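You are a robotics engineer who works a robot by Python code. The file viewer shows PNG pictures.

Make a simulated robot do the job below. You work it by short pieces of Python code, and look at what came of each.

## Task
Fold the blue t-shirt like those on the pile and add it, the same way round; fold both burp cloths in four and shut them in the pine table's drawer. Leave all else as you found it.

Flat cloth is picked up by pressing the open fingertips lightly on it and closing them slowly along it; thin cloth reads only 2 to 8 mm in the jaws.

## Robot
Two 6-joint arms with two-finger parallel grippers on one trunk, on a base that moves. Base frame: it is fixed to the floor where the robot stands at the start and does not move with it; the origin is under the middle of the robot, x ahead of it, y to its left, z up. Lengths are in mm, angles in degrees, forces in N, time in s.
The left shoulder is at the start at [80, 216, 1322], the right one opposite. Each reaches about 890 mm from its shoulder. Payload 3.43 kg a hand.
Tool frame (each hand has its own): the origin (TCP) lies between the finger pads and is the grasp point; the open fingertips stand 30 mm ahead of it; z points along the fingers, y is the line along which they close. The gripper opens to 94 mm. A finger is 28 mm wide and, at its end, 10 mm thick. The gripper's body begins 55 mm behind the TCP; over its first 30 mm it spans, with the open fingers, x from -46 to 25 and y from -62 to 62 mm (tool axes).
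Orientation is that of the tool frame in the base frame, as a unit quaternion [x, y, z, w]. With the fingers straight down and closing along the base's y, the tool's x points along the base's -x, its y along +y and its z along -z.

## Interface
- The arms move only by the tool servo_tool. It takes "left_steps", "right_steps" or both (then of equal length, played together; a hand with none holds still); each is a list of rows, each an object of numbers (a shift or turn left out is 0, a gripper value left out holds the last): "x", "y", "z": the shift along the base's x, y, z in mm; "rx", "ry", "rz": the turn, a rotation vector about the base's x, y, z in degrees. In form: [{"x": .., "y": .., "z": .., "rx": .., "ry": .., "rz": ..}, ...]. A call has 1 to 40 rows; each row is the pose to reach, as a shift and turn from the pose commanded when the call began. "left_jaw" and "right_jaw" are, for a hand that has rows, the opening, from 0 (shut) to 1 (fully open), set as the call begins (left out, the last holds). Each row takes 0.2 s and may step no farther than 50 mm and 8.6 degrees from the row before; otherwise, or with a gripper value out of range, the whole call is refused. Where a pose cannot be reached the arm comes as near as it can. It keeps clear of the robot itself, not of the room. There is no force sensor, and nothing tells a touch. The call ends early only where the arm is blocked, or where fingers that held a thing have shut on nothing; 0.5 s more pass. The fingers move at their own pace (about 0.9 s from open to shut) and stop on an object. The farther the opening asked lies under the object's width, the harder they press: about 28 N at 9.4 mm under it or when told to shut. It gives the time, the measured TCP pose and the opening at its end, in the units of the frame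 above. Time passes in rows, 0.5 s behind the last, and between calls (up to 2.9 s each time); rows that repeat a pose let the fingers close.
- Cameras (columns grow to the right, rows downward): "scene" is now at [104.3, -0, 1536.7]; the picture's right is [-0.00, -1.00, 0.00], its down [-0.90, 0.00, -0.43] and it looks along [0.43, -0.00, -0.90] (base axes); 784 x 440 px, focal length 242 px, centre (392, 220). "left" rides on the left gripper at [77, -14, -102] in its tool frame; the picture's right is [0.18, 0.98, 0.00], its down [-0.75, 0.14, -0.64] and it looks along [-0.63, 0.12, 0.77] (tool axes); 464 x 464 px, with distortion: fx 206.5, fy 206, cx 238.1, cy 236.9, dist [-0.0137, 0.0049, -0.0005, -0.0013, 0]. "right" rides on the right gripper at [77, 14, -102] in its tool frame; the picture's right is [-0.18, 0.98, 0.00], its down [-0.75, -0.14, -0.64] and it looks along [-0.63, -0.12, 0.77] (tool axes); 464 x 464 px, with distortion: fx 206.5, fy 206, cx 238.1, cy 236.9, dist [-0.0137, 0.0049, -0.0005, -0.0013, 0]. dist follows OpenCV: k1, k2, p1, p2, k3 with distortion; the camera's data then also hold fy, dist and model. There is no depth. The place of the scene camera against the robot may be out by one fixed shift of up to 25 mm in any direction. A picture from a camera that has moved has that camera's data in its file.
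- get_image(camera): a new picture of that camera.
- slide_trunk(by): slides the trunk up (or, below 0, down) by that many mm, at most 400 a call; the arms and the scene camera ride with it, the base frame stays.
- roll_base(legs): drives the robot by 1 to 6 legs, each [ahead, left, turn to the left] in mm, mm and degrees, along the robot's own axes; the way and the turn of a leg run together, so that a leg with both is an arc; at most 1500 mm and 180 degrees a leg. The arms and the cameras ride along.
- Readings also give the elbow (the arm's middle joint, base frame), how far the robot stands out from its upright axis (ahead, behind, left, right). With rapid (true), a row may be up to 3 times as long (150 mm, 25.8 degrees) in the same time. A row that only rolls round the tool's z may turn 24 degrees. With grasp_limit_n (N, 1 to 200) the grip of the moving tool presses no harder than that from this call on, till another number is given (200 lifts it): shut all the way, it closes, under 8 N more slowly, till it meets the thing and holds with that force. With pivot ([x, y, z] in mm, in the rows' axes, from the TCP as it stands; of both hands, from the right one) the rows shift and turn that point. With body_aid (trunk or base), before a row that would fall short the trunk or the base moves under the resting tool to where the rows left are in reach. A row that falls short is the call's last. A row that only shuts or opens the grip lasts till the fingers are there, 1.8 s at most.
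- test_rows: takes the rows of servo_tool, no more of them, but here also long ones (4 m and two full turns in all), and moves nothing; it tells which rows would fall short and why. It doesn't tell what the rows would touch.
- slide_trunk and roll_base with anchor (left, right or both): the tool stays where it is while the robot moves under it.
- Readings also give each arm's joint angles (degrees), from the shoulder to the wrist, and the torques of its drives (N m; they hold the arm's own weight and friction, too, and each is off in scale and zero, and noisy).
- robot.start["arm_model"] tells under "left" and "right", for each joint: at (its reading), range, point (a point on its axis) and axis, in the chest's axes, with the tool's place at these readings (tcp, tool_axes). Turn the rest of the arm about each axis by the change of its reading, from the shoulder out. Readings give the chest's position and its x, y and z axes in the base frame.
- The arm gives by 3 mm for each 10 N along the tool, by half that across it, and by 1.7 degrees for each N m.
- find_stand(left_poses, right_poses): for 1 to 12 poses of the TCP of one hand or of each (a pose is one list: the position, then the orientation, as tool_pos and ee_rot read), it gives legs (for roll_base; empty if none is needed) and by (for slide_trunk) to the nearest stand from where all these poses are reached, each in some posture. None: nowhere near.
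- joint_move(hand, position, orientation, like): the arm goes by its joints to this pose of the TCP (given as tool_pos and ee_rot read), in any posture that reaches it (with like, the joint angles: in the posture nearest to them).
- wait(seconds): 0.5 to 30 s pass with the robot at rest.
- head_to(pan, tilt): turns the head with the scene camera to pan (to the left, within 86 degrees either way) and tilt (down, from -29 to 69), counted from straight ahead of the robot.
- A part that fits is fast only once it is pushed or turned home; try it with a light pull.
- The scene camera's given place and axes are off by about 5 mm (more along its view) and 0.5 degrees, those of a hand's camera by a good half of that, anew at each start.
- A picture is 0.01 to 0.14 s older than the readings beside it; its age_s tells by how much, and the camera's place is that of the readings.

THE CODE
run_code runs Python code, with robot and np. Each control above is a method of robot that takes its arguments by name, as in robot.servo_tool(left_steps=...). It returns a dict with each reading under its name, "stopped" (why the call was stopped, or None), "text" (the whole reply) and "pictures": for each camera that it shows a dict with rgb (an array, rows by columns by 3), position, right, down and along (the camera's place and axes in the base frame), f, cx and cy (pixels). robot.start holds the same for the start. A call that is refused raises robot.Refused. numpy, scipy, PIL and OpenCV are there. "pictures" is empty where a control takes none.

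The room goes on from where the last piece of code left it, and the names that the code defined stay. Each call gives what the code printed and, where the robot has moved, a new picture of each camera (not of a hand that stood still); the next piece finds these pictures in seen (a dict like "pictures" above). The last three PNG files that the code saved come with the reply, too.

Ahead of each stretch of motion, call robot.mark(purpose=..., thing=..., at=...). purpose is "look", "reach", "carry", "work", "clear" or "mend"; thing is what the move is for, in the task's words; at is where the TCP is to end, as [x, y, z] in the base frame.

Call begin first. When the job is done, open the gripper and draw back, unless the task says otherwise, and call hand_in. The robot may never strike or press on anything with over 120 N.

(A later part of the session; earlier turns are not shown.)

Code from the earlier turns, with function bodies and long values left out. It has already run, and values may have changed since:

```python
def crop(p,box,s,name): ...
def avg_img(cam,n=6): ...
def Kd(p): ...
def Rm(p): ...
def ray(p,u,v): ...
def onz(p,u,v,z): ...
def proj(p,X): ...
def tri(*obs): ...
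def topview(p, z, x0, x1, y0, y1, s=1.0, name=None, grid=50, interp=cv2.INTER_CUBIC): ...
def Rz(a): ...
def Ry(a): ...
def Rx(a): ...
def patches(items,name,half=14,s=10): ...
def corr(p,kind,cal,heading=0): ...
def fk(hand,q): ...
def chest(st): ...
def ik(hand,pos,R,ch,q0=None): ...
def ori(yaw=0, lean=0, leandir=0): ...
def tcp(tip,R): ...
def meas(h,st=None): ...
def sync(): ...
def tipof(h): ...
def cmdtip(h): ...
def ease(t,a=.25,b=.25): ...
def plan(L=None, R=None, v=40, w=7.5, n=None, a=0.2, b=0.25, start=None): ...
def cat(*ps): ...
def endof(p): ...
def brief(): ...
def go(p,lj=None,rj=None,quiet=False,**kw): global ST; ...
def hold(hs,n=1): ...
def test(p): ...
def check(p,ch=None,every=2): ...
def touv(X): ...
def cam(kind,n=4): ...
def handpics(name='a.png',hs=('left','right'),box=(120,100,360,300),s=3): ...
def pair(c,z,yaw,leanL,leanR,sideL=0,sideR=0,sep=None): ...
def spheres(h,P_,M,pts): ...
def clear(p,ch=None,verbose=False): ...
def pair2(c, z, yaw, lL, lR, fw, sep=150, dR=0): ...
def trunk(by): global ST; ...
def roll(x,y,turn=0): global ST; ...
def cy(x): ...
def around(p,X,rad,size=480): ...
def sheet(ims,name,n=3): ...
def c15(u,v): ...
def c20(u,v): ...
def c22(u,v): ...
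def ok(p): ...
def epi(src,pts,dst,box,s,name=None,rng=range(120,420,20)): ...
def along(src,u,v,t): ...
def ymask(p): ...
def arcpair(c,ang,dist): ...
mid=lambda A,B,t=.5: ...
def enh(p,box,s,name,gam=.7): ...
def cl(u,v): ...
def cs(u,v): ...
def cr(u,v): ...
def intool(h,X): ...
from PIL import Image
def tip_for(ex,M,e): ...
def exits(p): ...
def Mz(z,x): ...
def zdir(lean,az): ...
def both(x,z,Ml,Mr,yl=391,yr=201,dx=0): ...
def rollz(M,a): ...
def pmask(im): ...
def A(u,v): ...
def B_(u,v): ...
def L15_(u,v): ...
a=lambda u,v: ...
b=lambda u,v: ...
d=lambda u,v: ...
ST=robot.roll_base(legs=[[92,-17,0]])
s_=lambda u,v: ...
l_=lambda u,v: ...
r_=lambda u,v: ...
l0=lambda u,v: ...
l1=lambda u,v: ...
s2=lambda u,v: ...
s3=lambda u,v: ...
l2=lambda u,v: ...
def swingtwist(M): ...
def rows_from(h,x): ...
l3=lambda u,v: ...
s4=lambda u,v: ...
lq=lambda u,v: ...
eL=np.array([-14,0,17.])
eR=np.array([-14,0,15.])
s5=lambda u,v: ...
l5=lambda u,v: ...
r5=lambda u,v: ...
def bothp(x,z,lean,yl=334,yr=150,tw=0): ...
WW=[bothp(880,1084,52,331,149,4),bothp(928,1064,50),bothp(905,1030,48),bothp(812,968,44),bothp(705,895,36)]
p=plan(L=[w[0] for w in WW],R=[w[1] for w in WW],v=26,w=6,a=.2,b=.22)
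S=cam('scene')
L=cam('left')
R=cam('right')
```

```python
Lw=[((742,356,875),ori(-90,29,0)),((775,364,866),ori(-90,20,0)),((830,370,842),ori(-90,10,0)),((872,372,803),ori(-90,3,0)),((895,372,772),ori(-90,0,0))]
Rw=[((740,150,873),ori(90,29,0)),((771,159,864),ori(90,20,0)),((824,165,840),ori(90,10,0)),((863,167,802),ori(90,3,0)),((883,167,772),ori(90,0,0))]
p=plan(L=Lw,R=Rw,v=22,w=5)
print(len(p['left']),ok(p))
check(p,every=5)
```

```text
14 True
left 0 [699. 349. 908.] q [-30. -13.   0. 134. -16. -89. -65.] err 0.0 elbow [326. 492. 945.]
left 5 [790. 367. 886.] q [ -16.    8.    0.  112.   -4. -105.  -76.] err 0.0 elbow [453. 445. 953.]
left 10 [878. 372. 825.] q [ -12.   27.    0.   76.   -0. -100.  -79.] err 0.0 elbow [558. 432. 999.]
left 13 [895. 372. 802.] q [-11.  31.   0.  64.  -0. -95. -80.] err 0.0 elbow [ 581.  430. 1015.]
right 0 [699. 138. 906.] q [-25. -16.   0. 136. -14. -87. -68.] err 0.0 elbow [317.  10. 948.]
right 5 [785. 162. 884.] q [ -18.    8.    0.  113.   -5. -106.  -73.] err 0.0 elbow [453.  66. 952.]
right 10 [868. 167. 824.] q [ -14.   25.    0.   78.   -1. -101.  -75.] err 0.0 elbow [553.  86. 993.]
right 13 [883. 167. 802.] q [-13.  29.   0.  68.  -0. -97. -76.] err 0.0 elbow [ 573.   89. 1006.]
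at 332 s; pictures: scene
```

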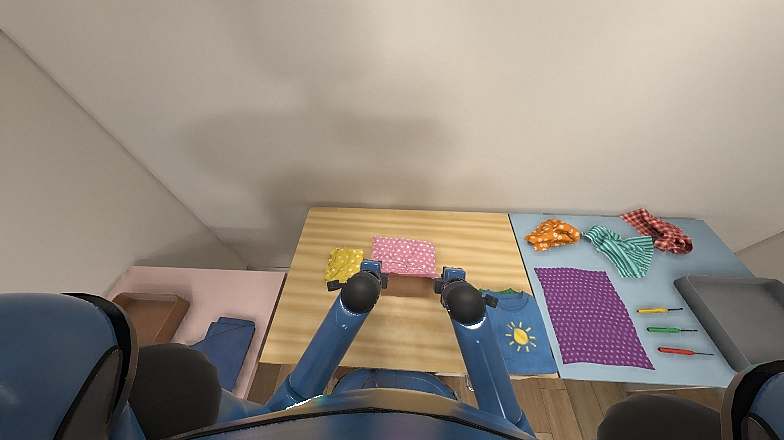

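```python
robot.mark(purpose='work',thing='pink burp cloth',at=[889,270,802])
go(p)
S=cam('scene'); L=cam('left'); R=cam('right')
topview(S,763,650,1000,60,600,s=1.6,name='a.png')
enh(L,(130,90,350,270),4,'b.png');enh(R,(130,90,350,270),4,'c.png')
```

```text
t 335.2 stopped None chest [290.2, 252.2, 1306.2]
  left tip [894.5 371.8 772.8] cmd [895. 372. 772.] w 2.0 q [-11.3, 30.6, 0.0, 65.2, 0.3, -95.5, -79.8] tq [2.19, 16.84, 0.45, 6.21, -0.66, -0.12, 0.01] elbow [579.0, 430.0, 1013.0]
  right tip [883.1 166.8 773.8] cmd [883. 167. 772.] w 2.0 q [-13.1, 28.6, 0.0, 68.6, 0.3, -97.3, -76.0] tq [1.43, 17.08, -0.06, 6.4, -0.54, -0.37, -0.05] elbow [574.0, 88.0, 1006.0]
at 335 s; pictures: scene, right, left, a.png, b.png, c.png
```

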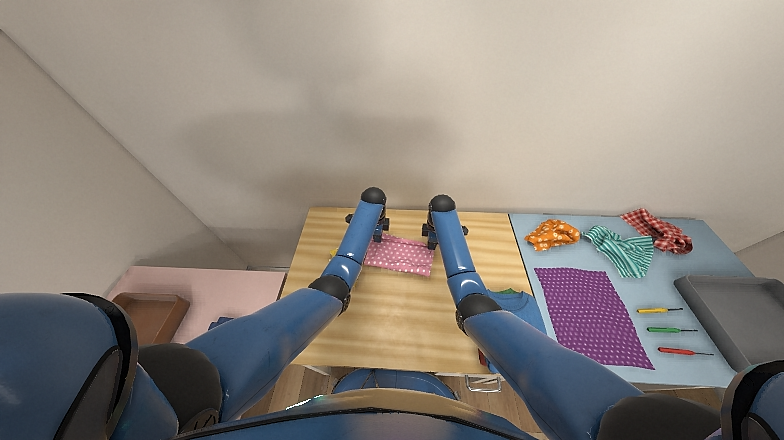

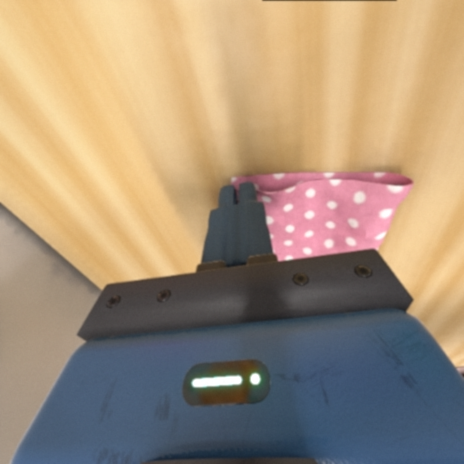

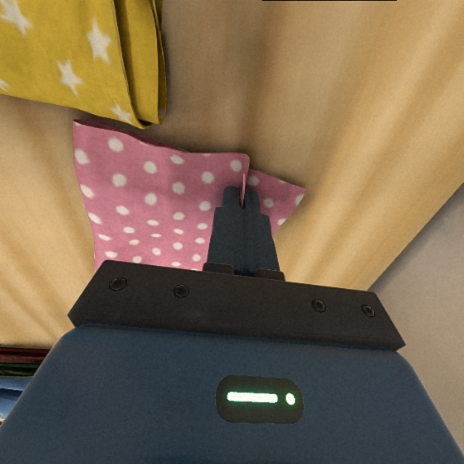

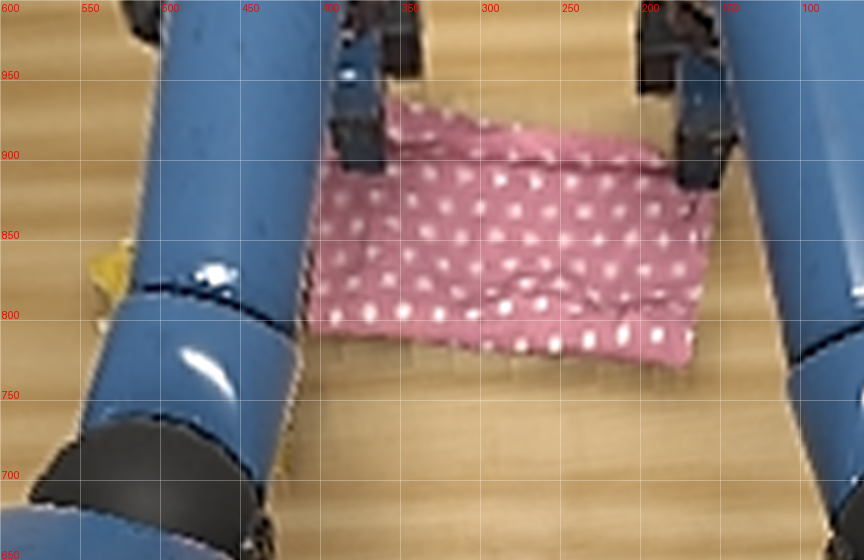

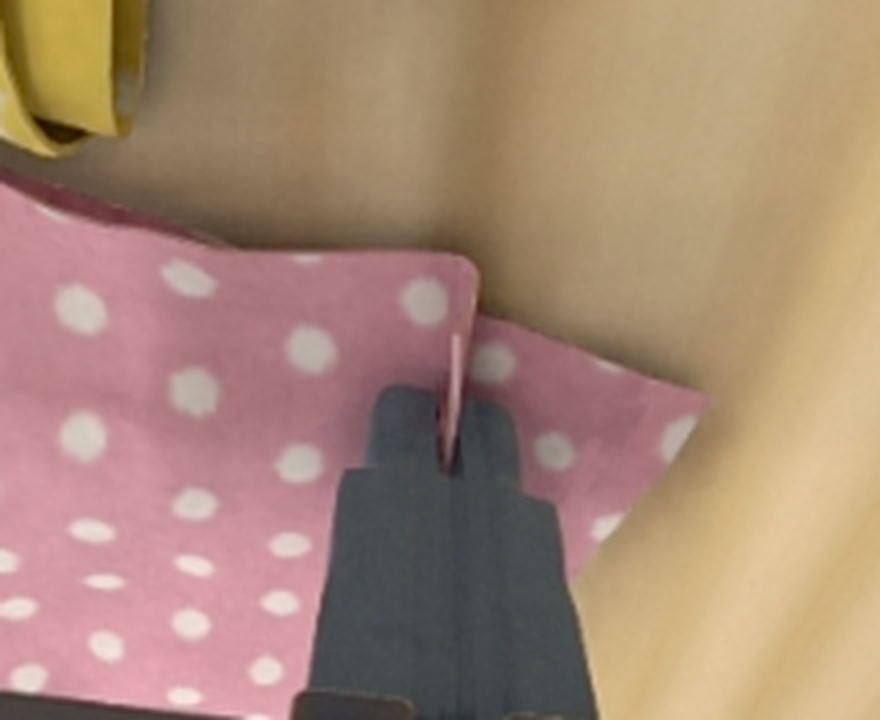

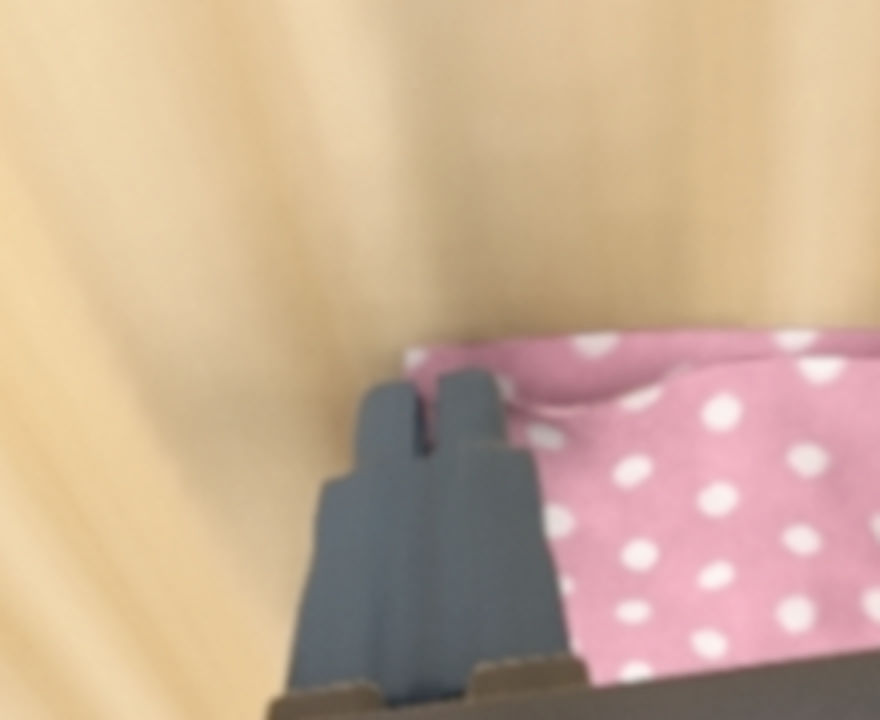

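```python
topview(L,764,740,1000,250,480,s=3.5,name='a.png',grid=20)
topview(R,764,740,1000,80,310,s=3.5,name='b.png',grid=20)
print(onz(L,306,190,762),onz(R,231,177,762),onz(L,76,121,766),onz(R,413,183,766))
print(onz(L,249,155,770))
```

```text
[944.3 383.1 762. ] [886.9 153.5 762. ] [790.7 402.  766. ] [756.5 180.6 766. ]
[895.3 402.9 770. ]
at 335 s; pictures: a.png, b.png
```

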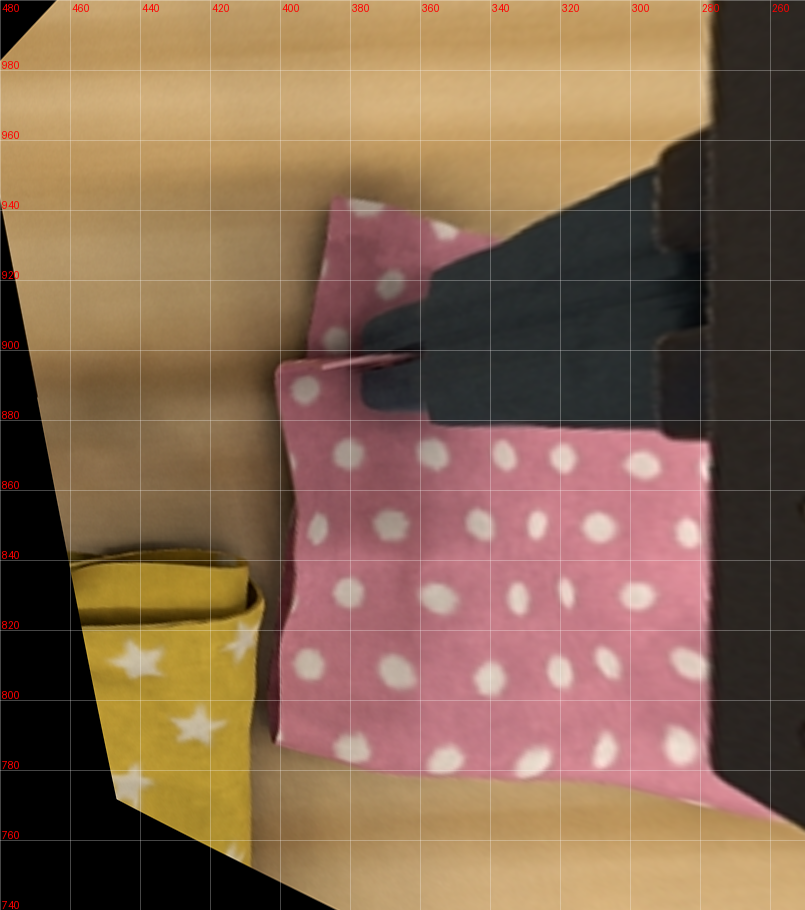

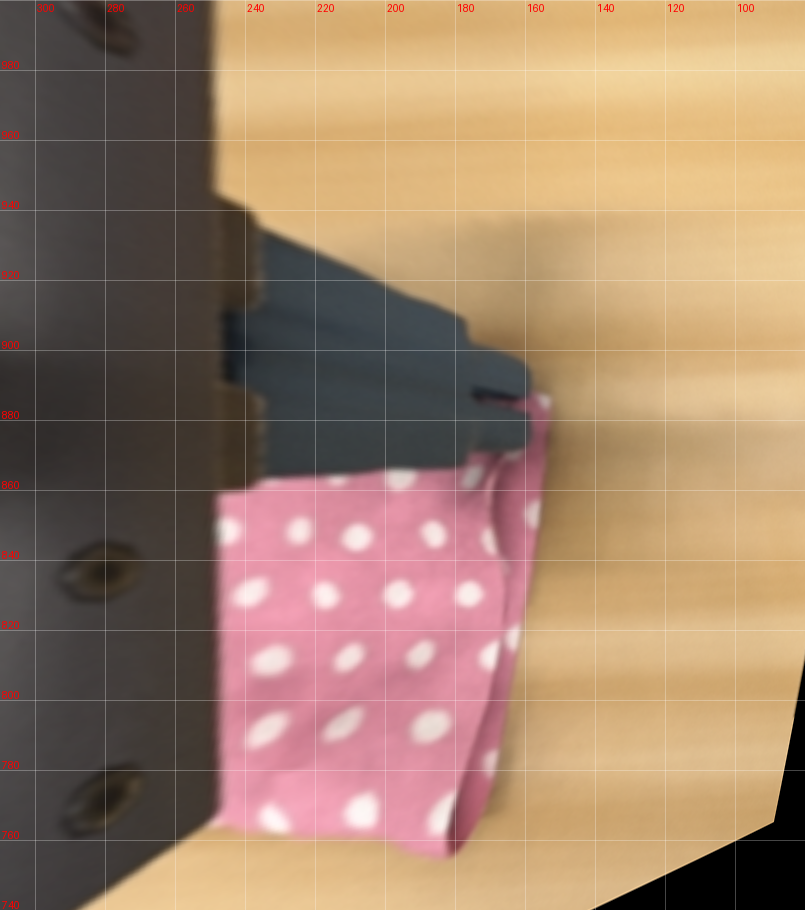

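```python
robot.mark(purpose='work',thing='pink burp cloth',at=[892,269,802])
p=plan(L=[((903,369,790),ori(-95,0,0)),((921,366,772),ori(-100,0,0))],R=[((868,168,796),ori(85,0,0)),((861,171,772),ori(80,0,0))],v=12,w=4)
print(len(p['left']))
go(p)
S=cam('scene'); L=cam('left'); R=cam('right')
topview(S,763,650,1000,60,600,s=1.6,name='c.png')
topview(L,764,740,1000,250,480,s=3.5,name='a.png',grid=20)
topview(R,764,740,1000,80,310,s=3.5,name='b.png',grid=20)
```

```text
6
t 336.7 stopped None chest [290.3, 252.1, 1306.2]
  left tip [920.3 366.2 772. ] cmd [921. 366. 772.] w 2.0 q [-11.5, 36.4, 0.0, 55.1, 0.1, -91.4, -89.4] tq [1.8, 18.37, 0.57, 6.01, -0.43, 0.05, -0.02] elbow [607.0, 425.0, 1037.0]
  right tip [860.  170.9 772.9] cmd [861. 171. 772.] w 2.0 q [-14.3, 24.7, 0.0, 74.8, 0.0, -99.5, -64.8] tq [0.69, 16.4, 0.07, 6.31, -0.31, -0.22, -0.02] elbow [552.0, 87.0, 993.0]
at 337 s; pictures: scene, right, left, c.png, a.png, b.png
```

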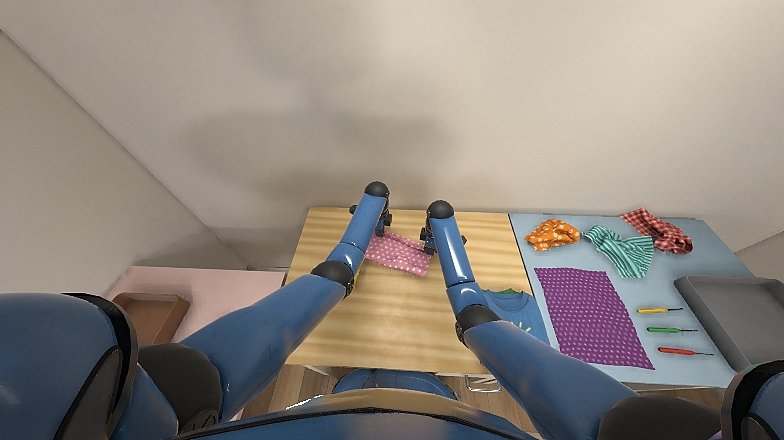

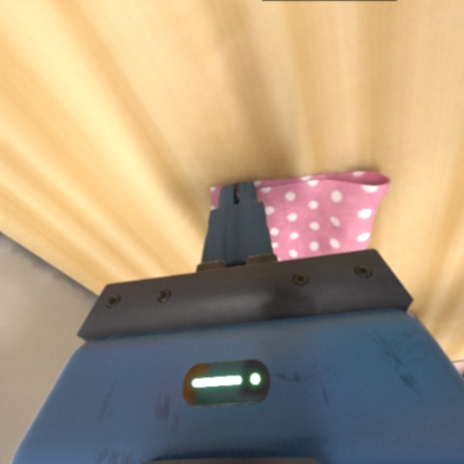

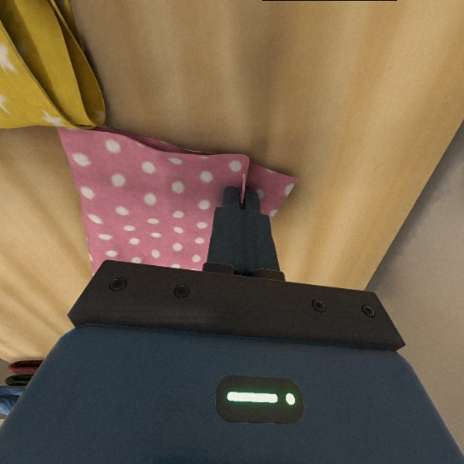

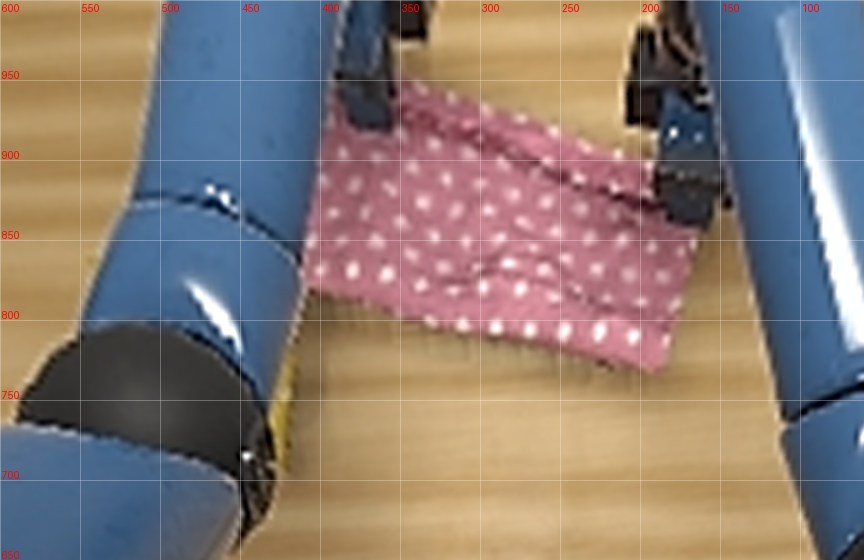

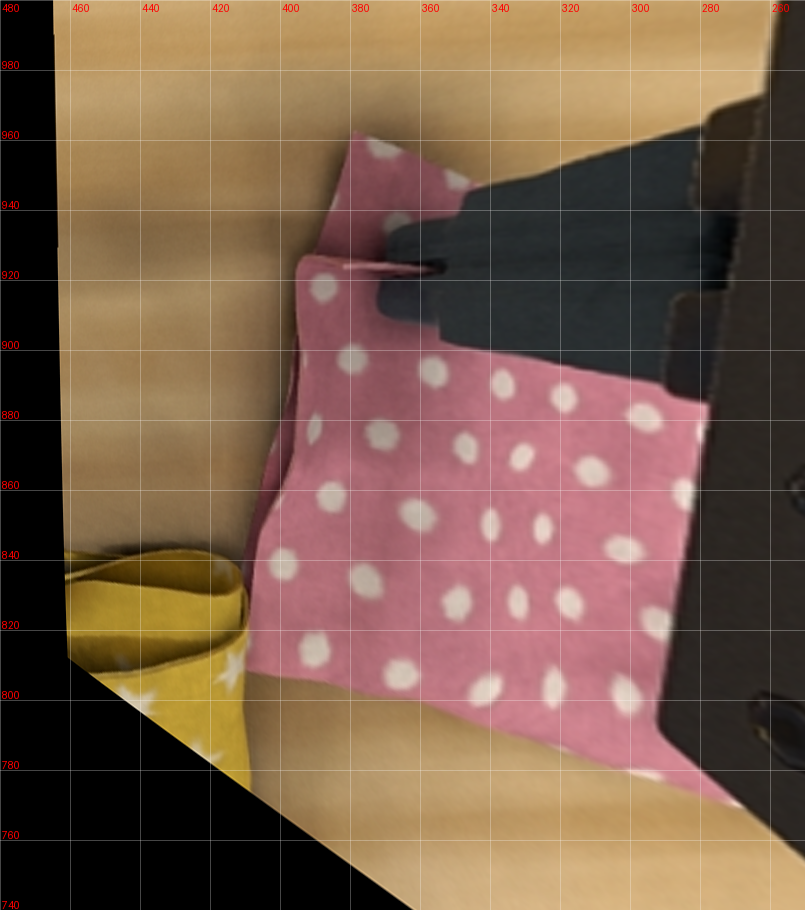

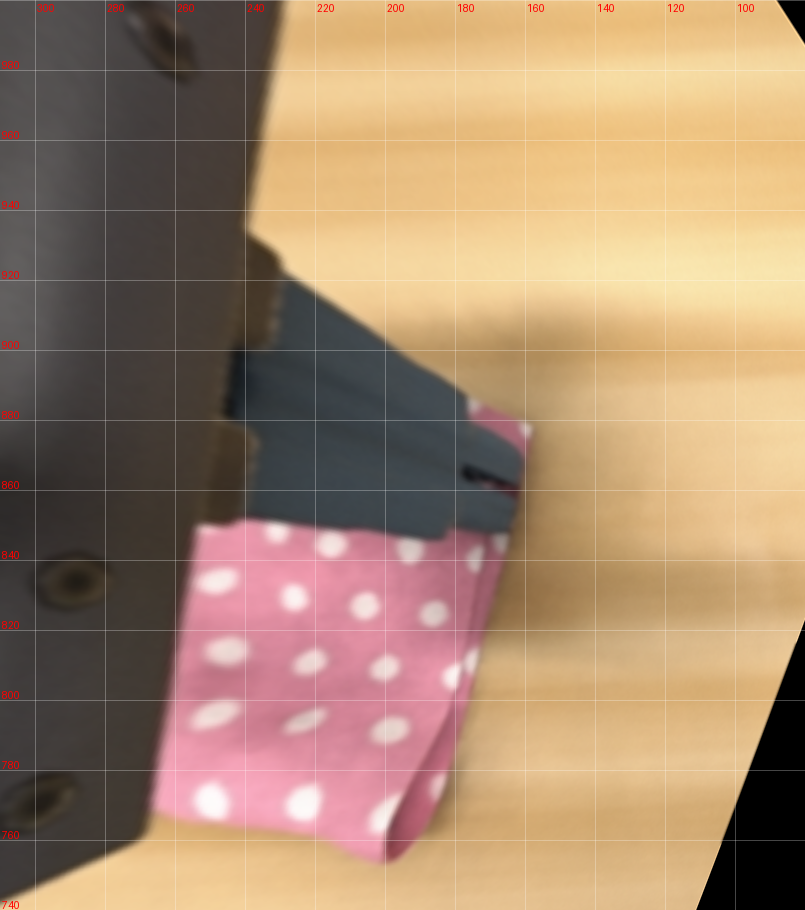

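```python
robot.mark(purpose='work',thing='pink burp cloth',at=[937,361,802])
p=plan(L=[((921,366,773),ori(-100,0,0)),((937,360,772),ori(-105,0,0))],R=[((861,171,763),ori(80,0,0)),((861,171,763),ori(80,0,0))],v=6,w=3)
print(len(p['left']))
go(p)
S=cam('scene'); L=cam('left'); R=cam('right')
topview(S,763,650,1000,60,600,s=1.6,name='c.png')
topview(L,764,740,1000,250,480,s=3.5,name='a.png',grid=20)
topview(R,764,740,1000,80,310,s=3.5,name='b.png',grid=20)
```

```text
6
t 338.2 stopped None chest [290.2, 252.1, 1306.2]
  left tip [935.8 359.5 772.1] cmd [937. 360. 772.] w 2.0 q [-11.9, 40.9, 0.0, 46.9, 0.0, -88.1, -93.9] tq [1.79, 19.85, 0.82, 6.27, -0.46, 0.0, -0.02] elbow [627.0, 419.0, 1057.0]
  right tip [861.1 171.  765.2] cmd [861. 171. 763.] w 2.0 q [-14.3, 24.8, 0.0, 73.2, 0.0, -98.0, -64.8] tq [0.27, 15.09, 0.03, 5.87, -0.27, -0.3, 0.0] elbow [553.0, 87.0, 993.0]
at 338 s; pictures: scene, right, left, c.png, a.png, b.png
```

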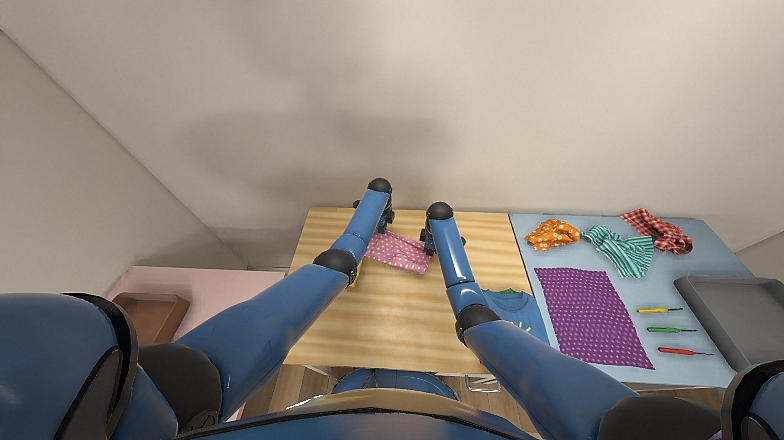

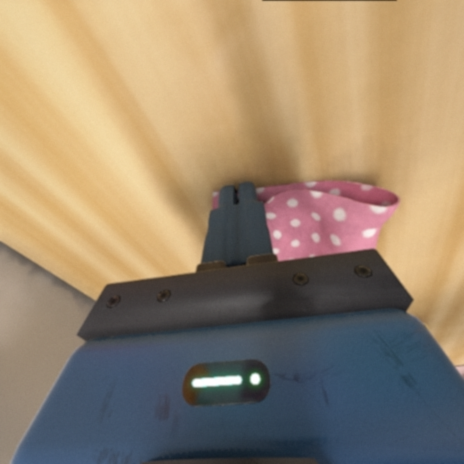

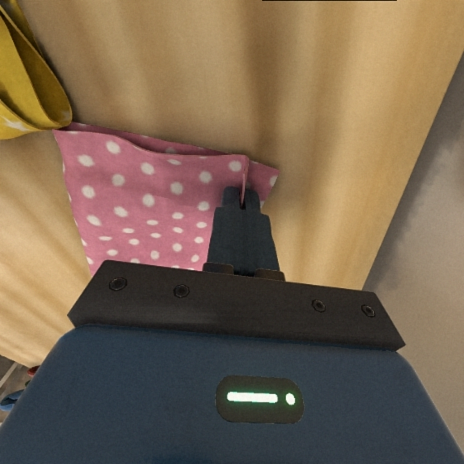

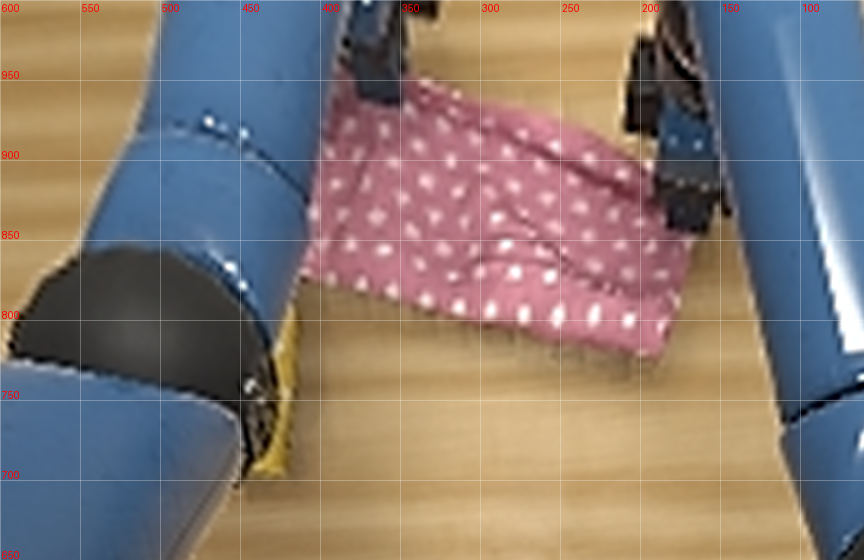

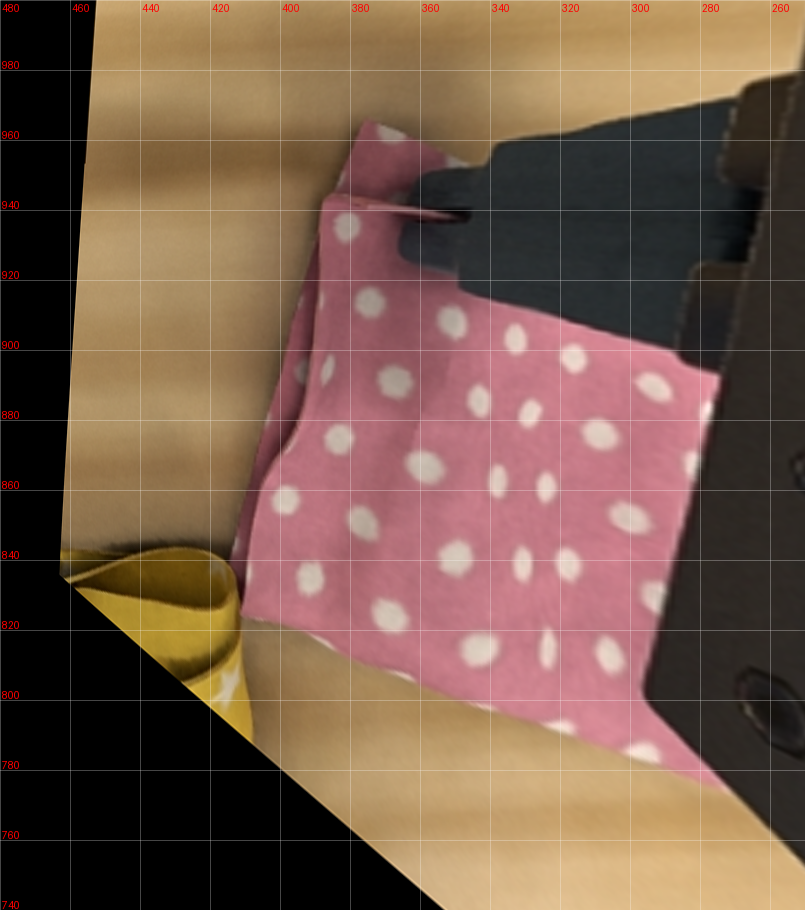

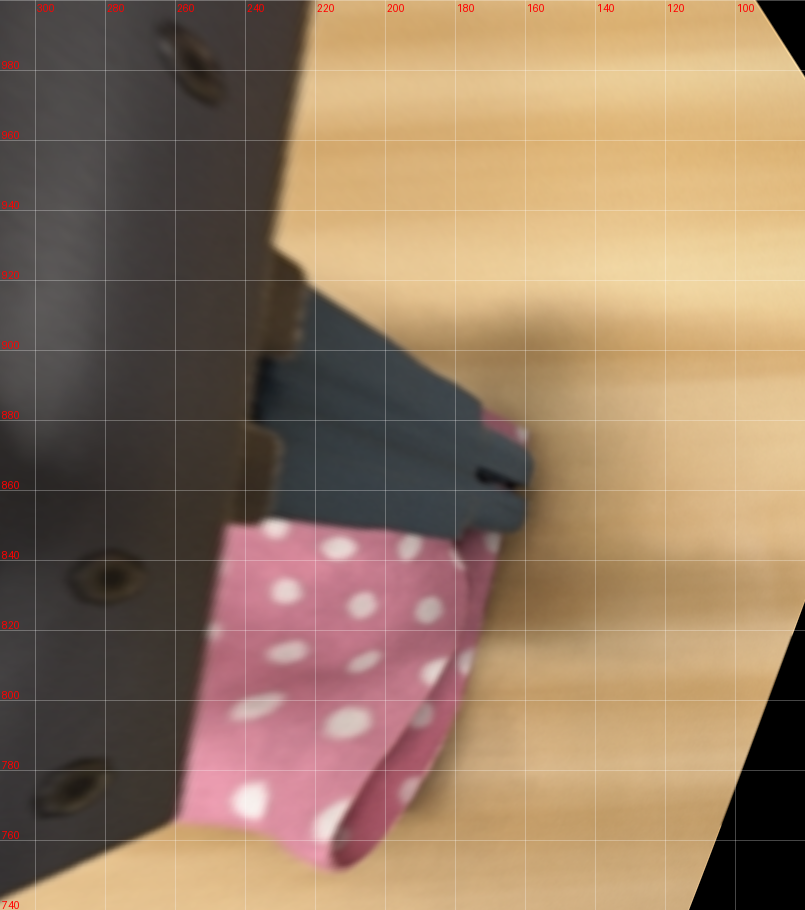

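```python
robot.mark(purpose='clear',thing='pink burp cloth',at=[930,256,850])
d=np.array([np.cos(np.radians(-17)),np.sin(np.radians(-17)),0])
l0=np.array([937,360,769.]);r0=np.array([861,171,769.])
ML=ori(-105,0,0);MR=ori(80,0,0)
p1=plan(L=[(l0,ML)],R=[(r0,MR)],n=1)
p2=plan(L=[(l0+30*d,ori(-105,4,-17)),(l0+36*d+[0,0,14],ori(-105,8,-17)),(l0+20*d+[0,0,60],ori(-105,14,-17))],R=[(r0+32*d,MR),(r0+40*d+[0,0,14],MR),(r0+30*d+[0,0,60],ori(80,5,-17))],v=12,w=4,start=endof(p1))
p=cat(p1,p2)
print(len(p['left']),ok(p))
check(p,every=4)
```

```text
12 True
left 0 [937. 360. 799.] q [-12.  41.   0.  46.   0. -87. -94.] err 0.0 elbow [ 627.  419. 1058.]
left 4 [964. 352. 799.] q [-12.  45.   0.  38.   0. -79. -94.] err 0.0 elbow [ 644.  415. 1077.]
left 8 [961. 353. 841.] q [-12.  36.   0.  61.   1. -86. -94.] err 0.0 elbow [ 607.  424. 1037.]
left 11 [949. 356. 858.] q [-11.  33.   0.  70.   2. -89. -94.] err 0.0 elbow [ 589.  428. 1021.]
right 0 [861. 171. 799.] q [-14.  25.   0.  74.  -0. -99. -65.] err 0.0 elbow [553.  87. 993.]
right 4 [892. 161. 799.] q [-12.  30.   0.  65.  -0. -95. -67.] err 0.0 elbow [ 581.   87. 1011.]
right 8 [895. 160. 841.] q [ -13.   29.    0.   74.   -2. -101.  -67.] err 0.0 elbow [ 576.   88. 1008.]
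right 11 [887. 163. 859.] q [ -14.   27.    0.   80.   -3. -103.  -66.] err 0.0 elbow [ 567.   89. 1002.]
at 338 s; pictures: scene
```

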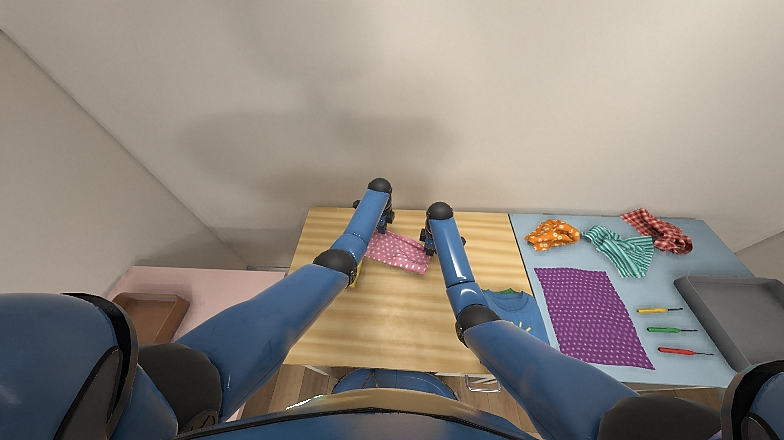

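```python
p=cat(p1,p1,p2)
go(p,lj=28,rj=28)
S=cam('scene'); L=cam('left'); R=cam('right')
topview(S,763,650,1000,60,600,s=1.6,name='c.png')
topview(L,764,740,1000,150,480,s=2.8,name='a.png',grid=20)
topview(R,764,740,1000,80,410,s=2.8,name='b.png',grid=20)
```

```text
t 341.3 stopped None chest [290.5, 252.2, 1306.2]
  left tip [955.4 354.7 829.8] cmd [956.1 354.2 829. ] w 28.1 q [-11.2, 32.5, 0.0, 70.9, 1.9, -89.5, -94.6] tq [0.81, 18.24, 0.55, 5.94, 0.06, 0.25, 0.08] elbow [589.0, 429.0, 1021.0]
  right tip [889.3 161.8 829.6] cmd [889.7 162.2 829. ] w 28.1 q [-13.6, 27.3, 0.0, 80.7, -2.5, -103.7, -66.2] tq [0.14, 17.74, -0.01, 7.03, -0.05, -0.06, -0.04] elbow [566.0, 88.0, 1001.0]
at 341 s; pictures: scene, right, left, c.png, a.png, b.png
```

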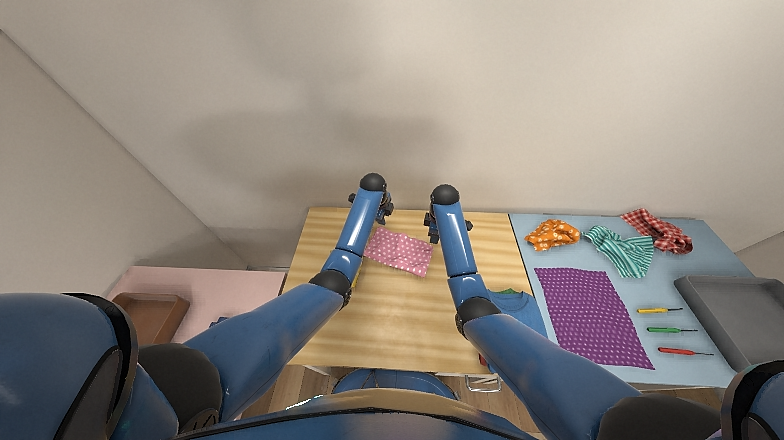

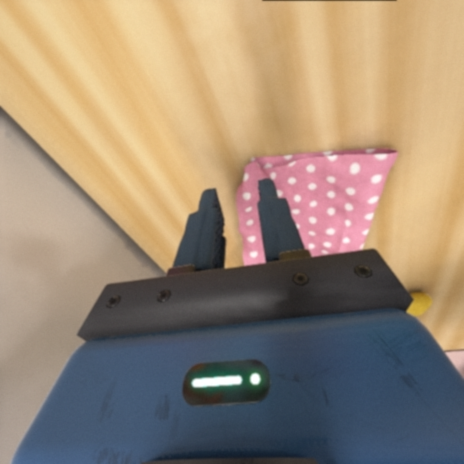

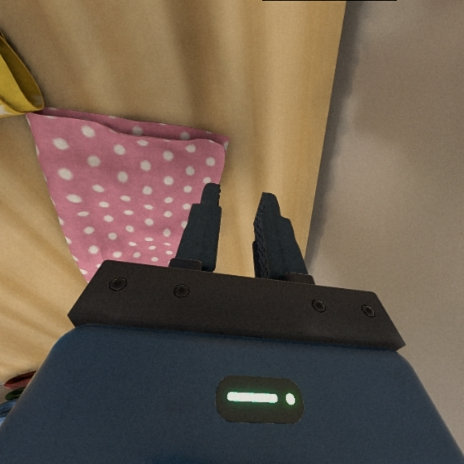

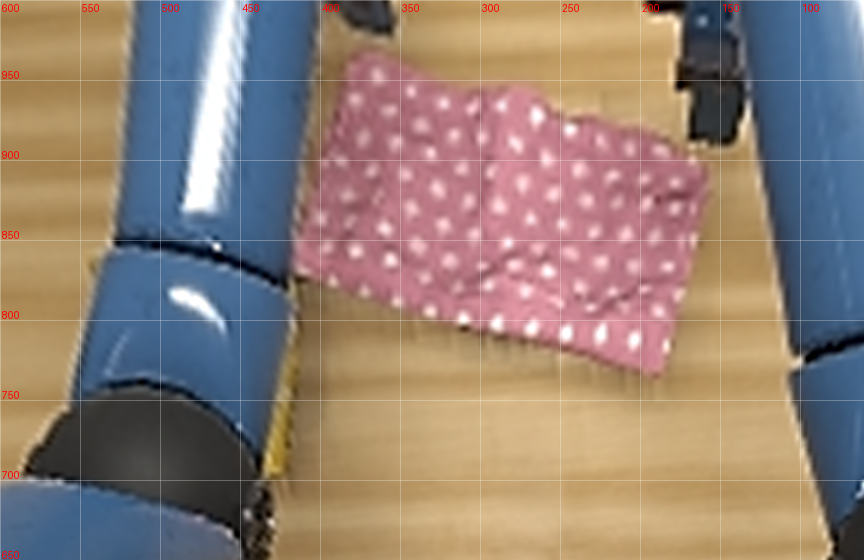

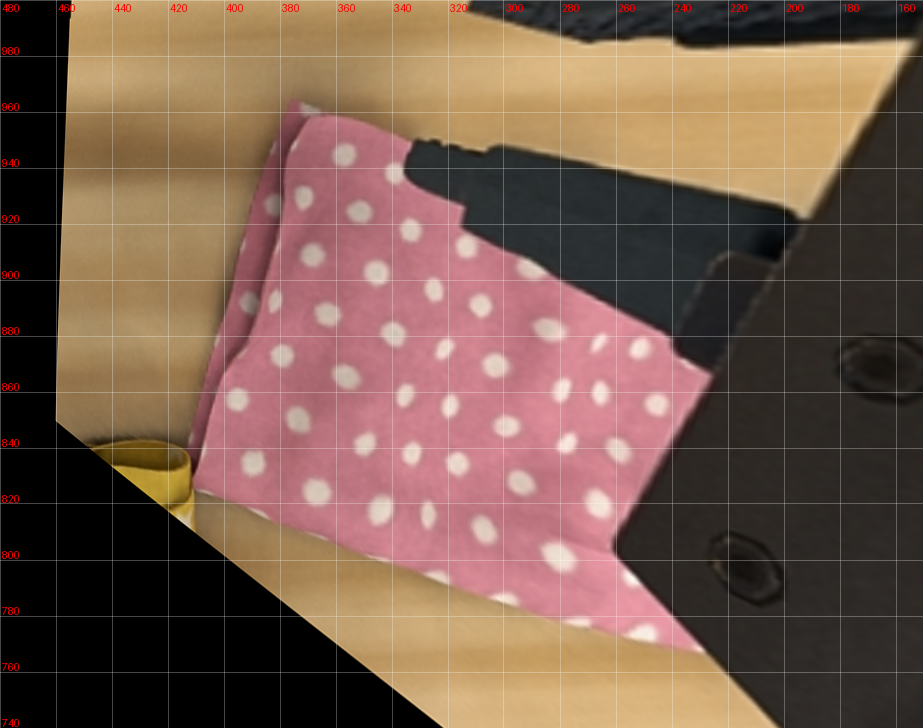

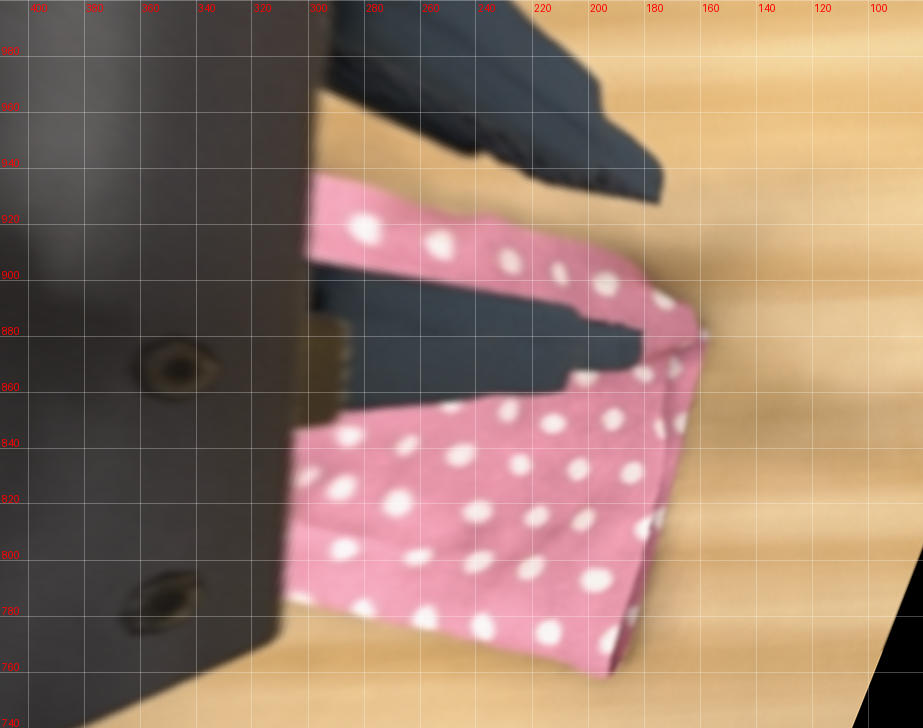

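```python
e0=np.array([821,175.,0]);az=74.;u=np.array([np.cos(np.radians(az)),np.sin(np.radians(az)),0])
Z=lambda z:np.array([0,0,z])
MP=ori(az-90,4,az)
pc=e0+14*u
p1=plan(L=[((800,470,880),ori(-60,24,0)),((660,540,890),ori(-20,28,0))],R=[((850,172,815),ori(25,4,az)),(pc+Z(785),MP)],v=40,w=7.5,b=.15)
p2=plan(L=[((650,545,890),ori(-20,28,0))],R=[(pc+Z(761),MP)],v=10,a=.01,b=.5,start=endof(p1))
p=cat(p1,p2)
print(len(p1['left']),len(p['left']),ok(p))
check(p,every=5)
print(clear(p))
```

```text
16 20 True
left 0 [946. 359. 860.] q [-11.  32.   0.  72.   2. -90. -94.] err 0.0 elbow [ 586.  430. 1018.]
left 5 [860. 426. 893.] q [ -6.  15.   0. 104.   1. -99. -74.] err 0.0 elbow [495. 459. 965.]
left 10 [745. 494. 912.] q [   4.   -4.    0.  130.    3. -100.  -51.] err 0.0 elbow [379. 470. 942.]
left 15 [646. 540. 916.] q [ 20. -20.   0. 143.  10. -97. -38.] err 0.0 elbow [284. 437. 953.]
left 19 [636. 545. 916.] q [ 23. -21.   0. 144.  11. -97. -40.] err 0.0 elbow [277. 430. 955.]
right 0 [886. 163. 859.] q [ -14.   27.    0.   81.   -3. -104.  -65.] err 0.0 elbow [ 566.   88. 1001.]
right 5 [865. 166. 853.] q [ -13.   25.    0.   83.    1. -106.  -34.] err 0.0 elbow [554.  84. 993.]
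right 10 [841. 174. 838.] q [ -14.   21.    0.   86.    4. -106.    4.] err 0.0 elbow [534.  80. 982.]
right 15 [824. 186. 815.] q [ -16.   18.    0.   86.    3. -103.   34.] err 0.0 elbow [517.  81. 974.]
right 19 [824. 186. 791.] q [-16.  18.   0.  83.   3. -98.  33.] err 0.0 elbow [515.  81. 973.]
arm gap [101, 107, 116, 123, 133, 146, 161, 178, 197, 213, 229, 240, 245, 252, 257, 259, 264, 268, 272, 273]
over table [134, 138, 143, 142, 141, 140, 138, 134, 129, 127, 122, 117, 111, 105, 101, 99, 91, 83, 77, 75]
None
at 341 s; pictures: scene
```

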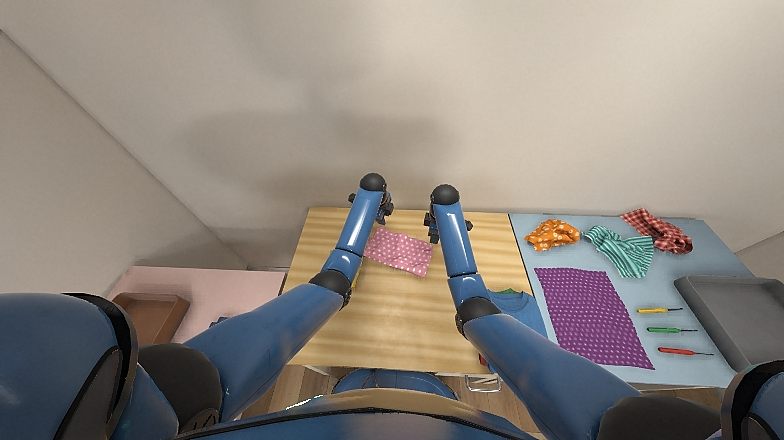

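```python
p1=plan(L=[((820,480,870),ori(-60,22,0)),((690,580,870),ori(-20,24,0))],R=[((850,172,815),ori(25,4,az)),(pc+Z(785),MP)],v=40,w=7.5,b=.15)
p2=plan(L=[((680,586,870),ori(-20,24,0))],R=[(pc+Z(761),MP)],v=10,a=.01,b=.5,start=endof(p1))
p=cat(p1,p2)
print(ok(p))
robot.mark(purpose='reach',thing='pink burp cloth',at=[float(x) for x in tcp(pc+Z(761),MP)])
go(p,rj=46,lj=46)
S=cam('scene'); L=cam('left'); R=cam('right')
topview(S,763,650,1000,60,600,s=1.6,name='c.png')
enh(R,(100,80,380,280),3.2,'b.png')
```

```text
True
t 345.5 stopped None chest [290.1, 252.3, 1306.3]
  left tip [679.2 586.7 870.6] cmd [680. 586. 870.] w 46.0 q [27.4, -12.2, 0.0, 135.0, 11.4, -101.1, -44.0] tq [0.56, 4.37, 0.47, 5.83, 0.21, 0.49, -0.04] elbow [331.0, 450.0, 944.0]
  right tip [824.3 187.9 762.1] cmd [824.9 188.5 761. ] w 46.0 q [-15.7, 18.0, 0.0, 82.9, 3.6, -98.8, 33.4] tq [-0.35, 14.27, 0.01, 6.42, 0.0, 0.2, 0.01] elbow [515.0, 80.0, 973.0]
at 346 s; pictures: scene, right, left, c.png, b.png
```

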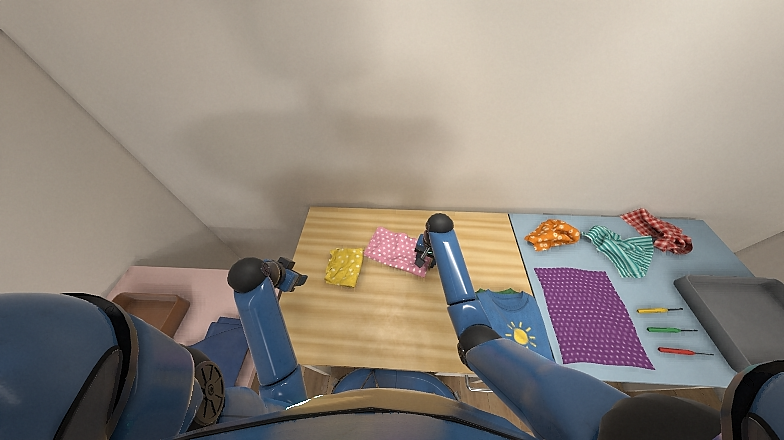

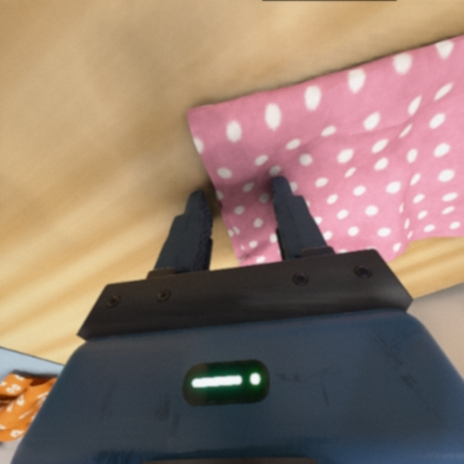

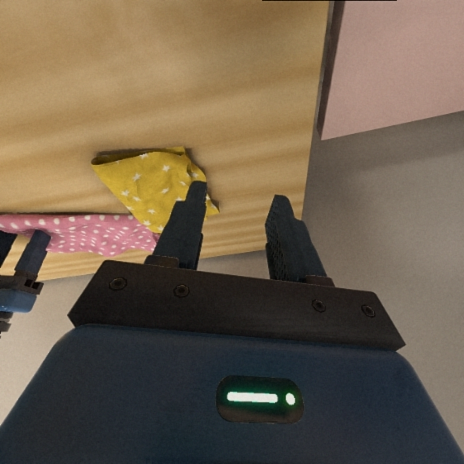

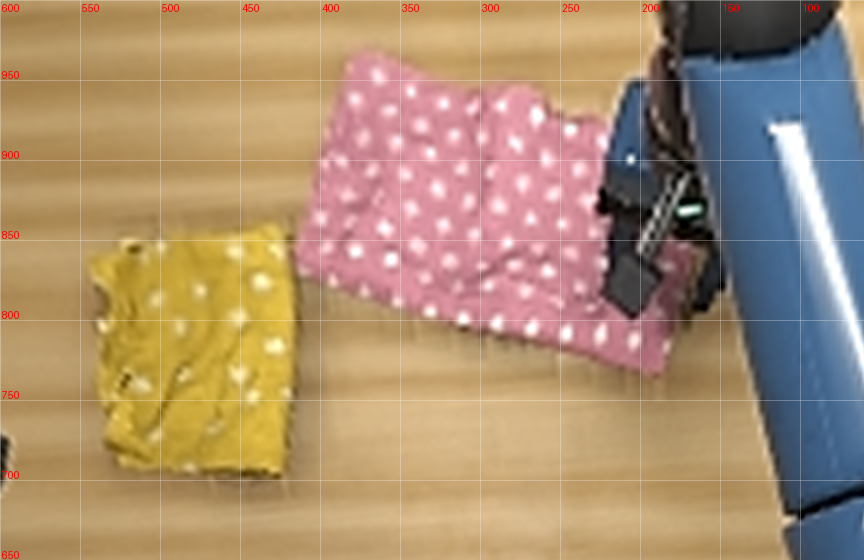

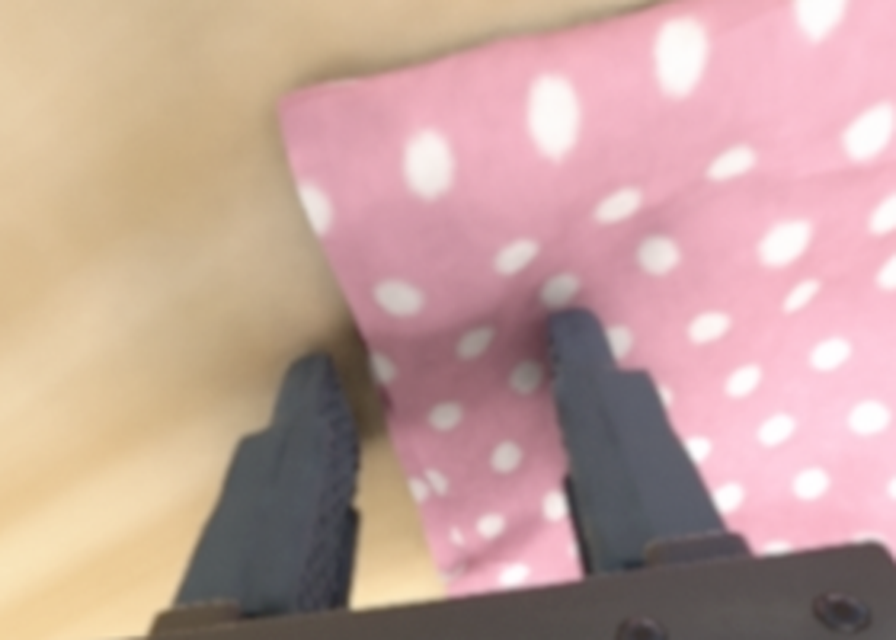

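```python
go(hold(['right'],4),rj=0,grasp_limit_n=25)
S=cam('scene'); L=cam('left'); R=cam('right')
topview(S,763,650,1000,60,600,s=1.6,name='c.png')
enh(R,(100,80,380,280),3.2,'b.png')
```

```text
t 347.7 stopped None chest [290.0, 252.2, 1306.2]
  left tip [679.1 586.5 870.6] cmd [680. 586. 870.] w 46.0 q [27.3, -12.2, 0.0, 135.0, 11.3, -101.1, -44.0] tq [0.89, 4.23, 0.32, 5.99, 0.22, 0.44, 0.03] elbow [331.0, 450.0, 944.0]
  right tip [824.2 188.4 763.3] cmd [824.9 188.5 761. ] w 4.3 q [-15.8, 17.8, 0.0, 83.4, 3.5, -98.7, 33.5] tq [-0.3, 12.94, 0.11, 5.81, 0.06, -0.18, 0.0] elbow [514.0, 80.0, 973.0]
at 348 s; pictures: scene, right, c.png, b.png
```

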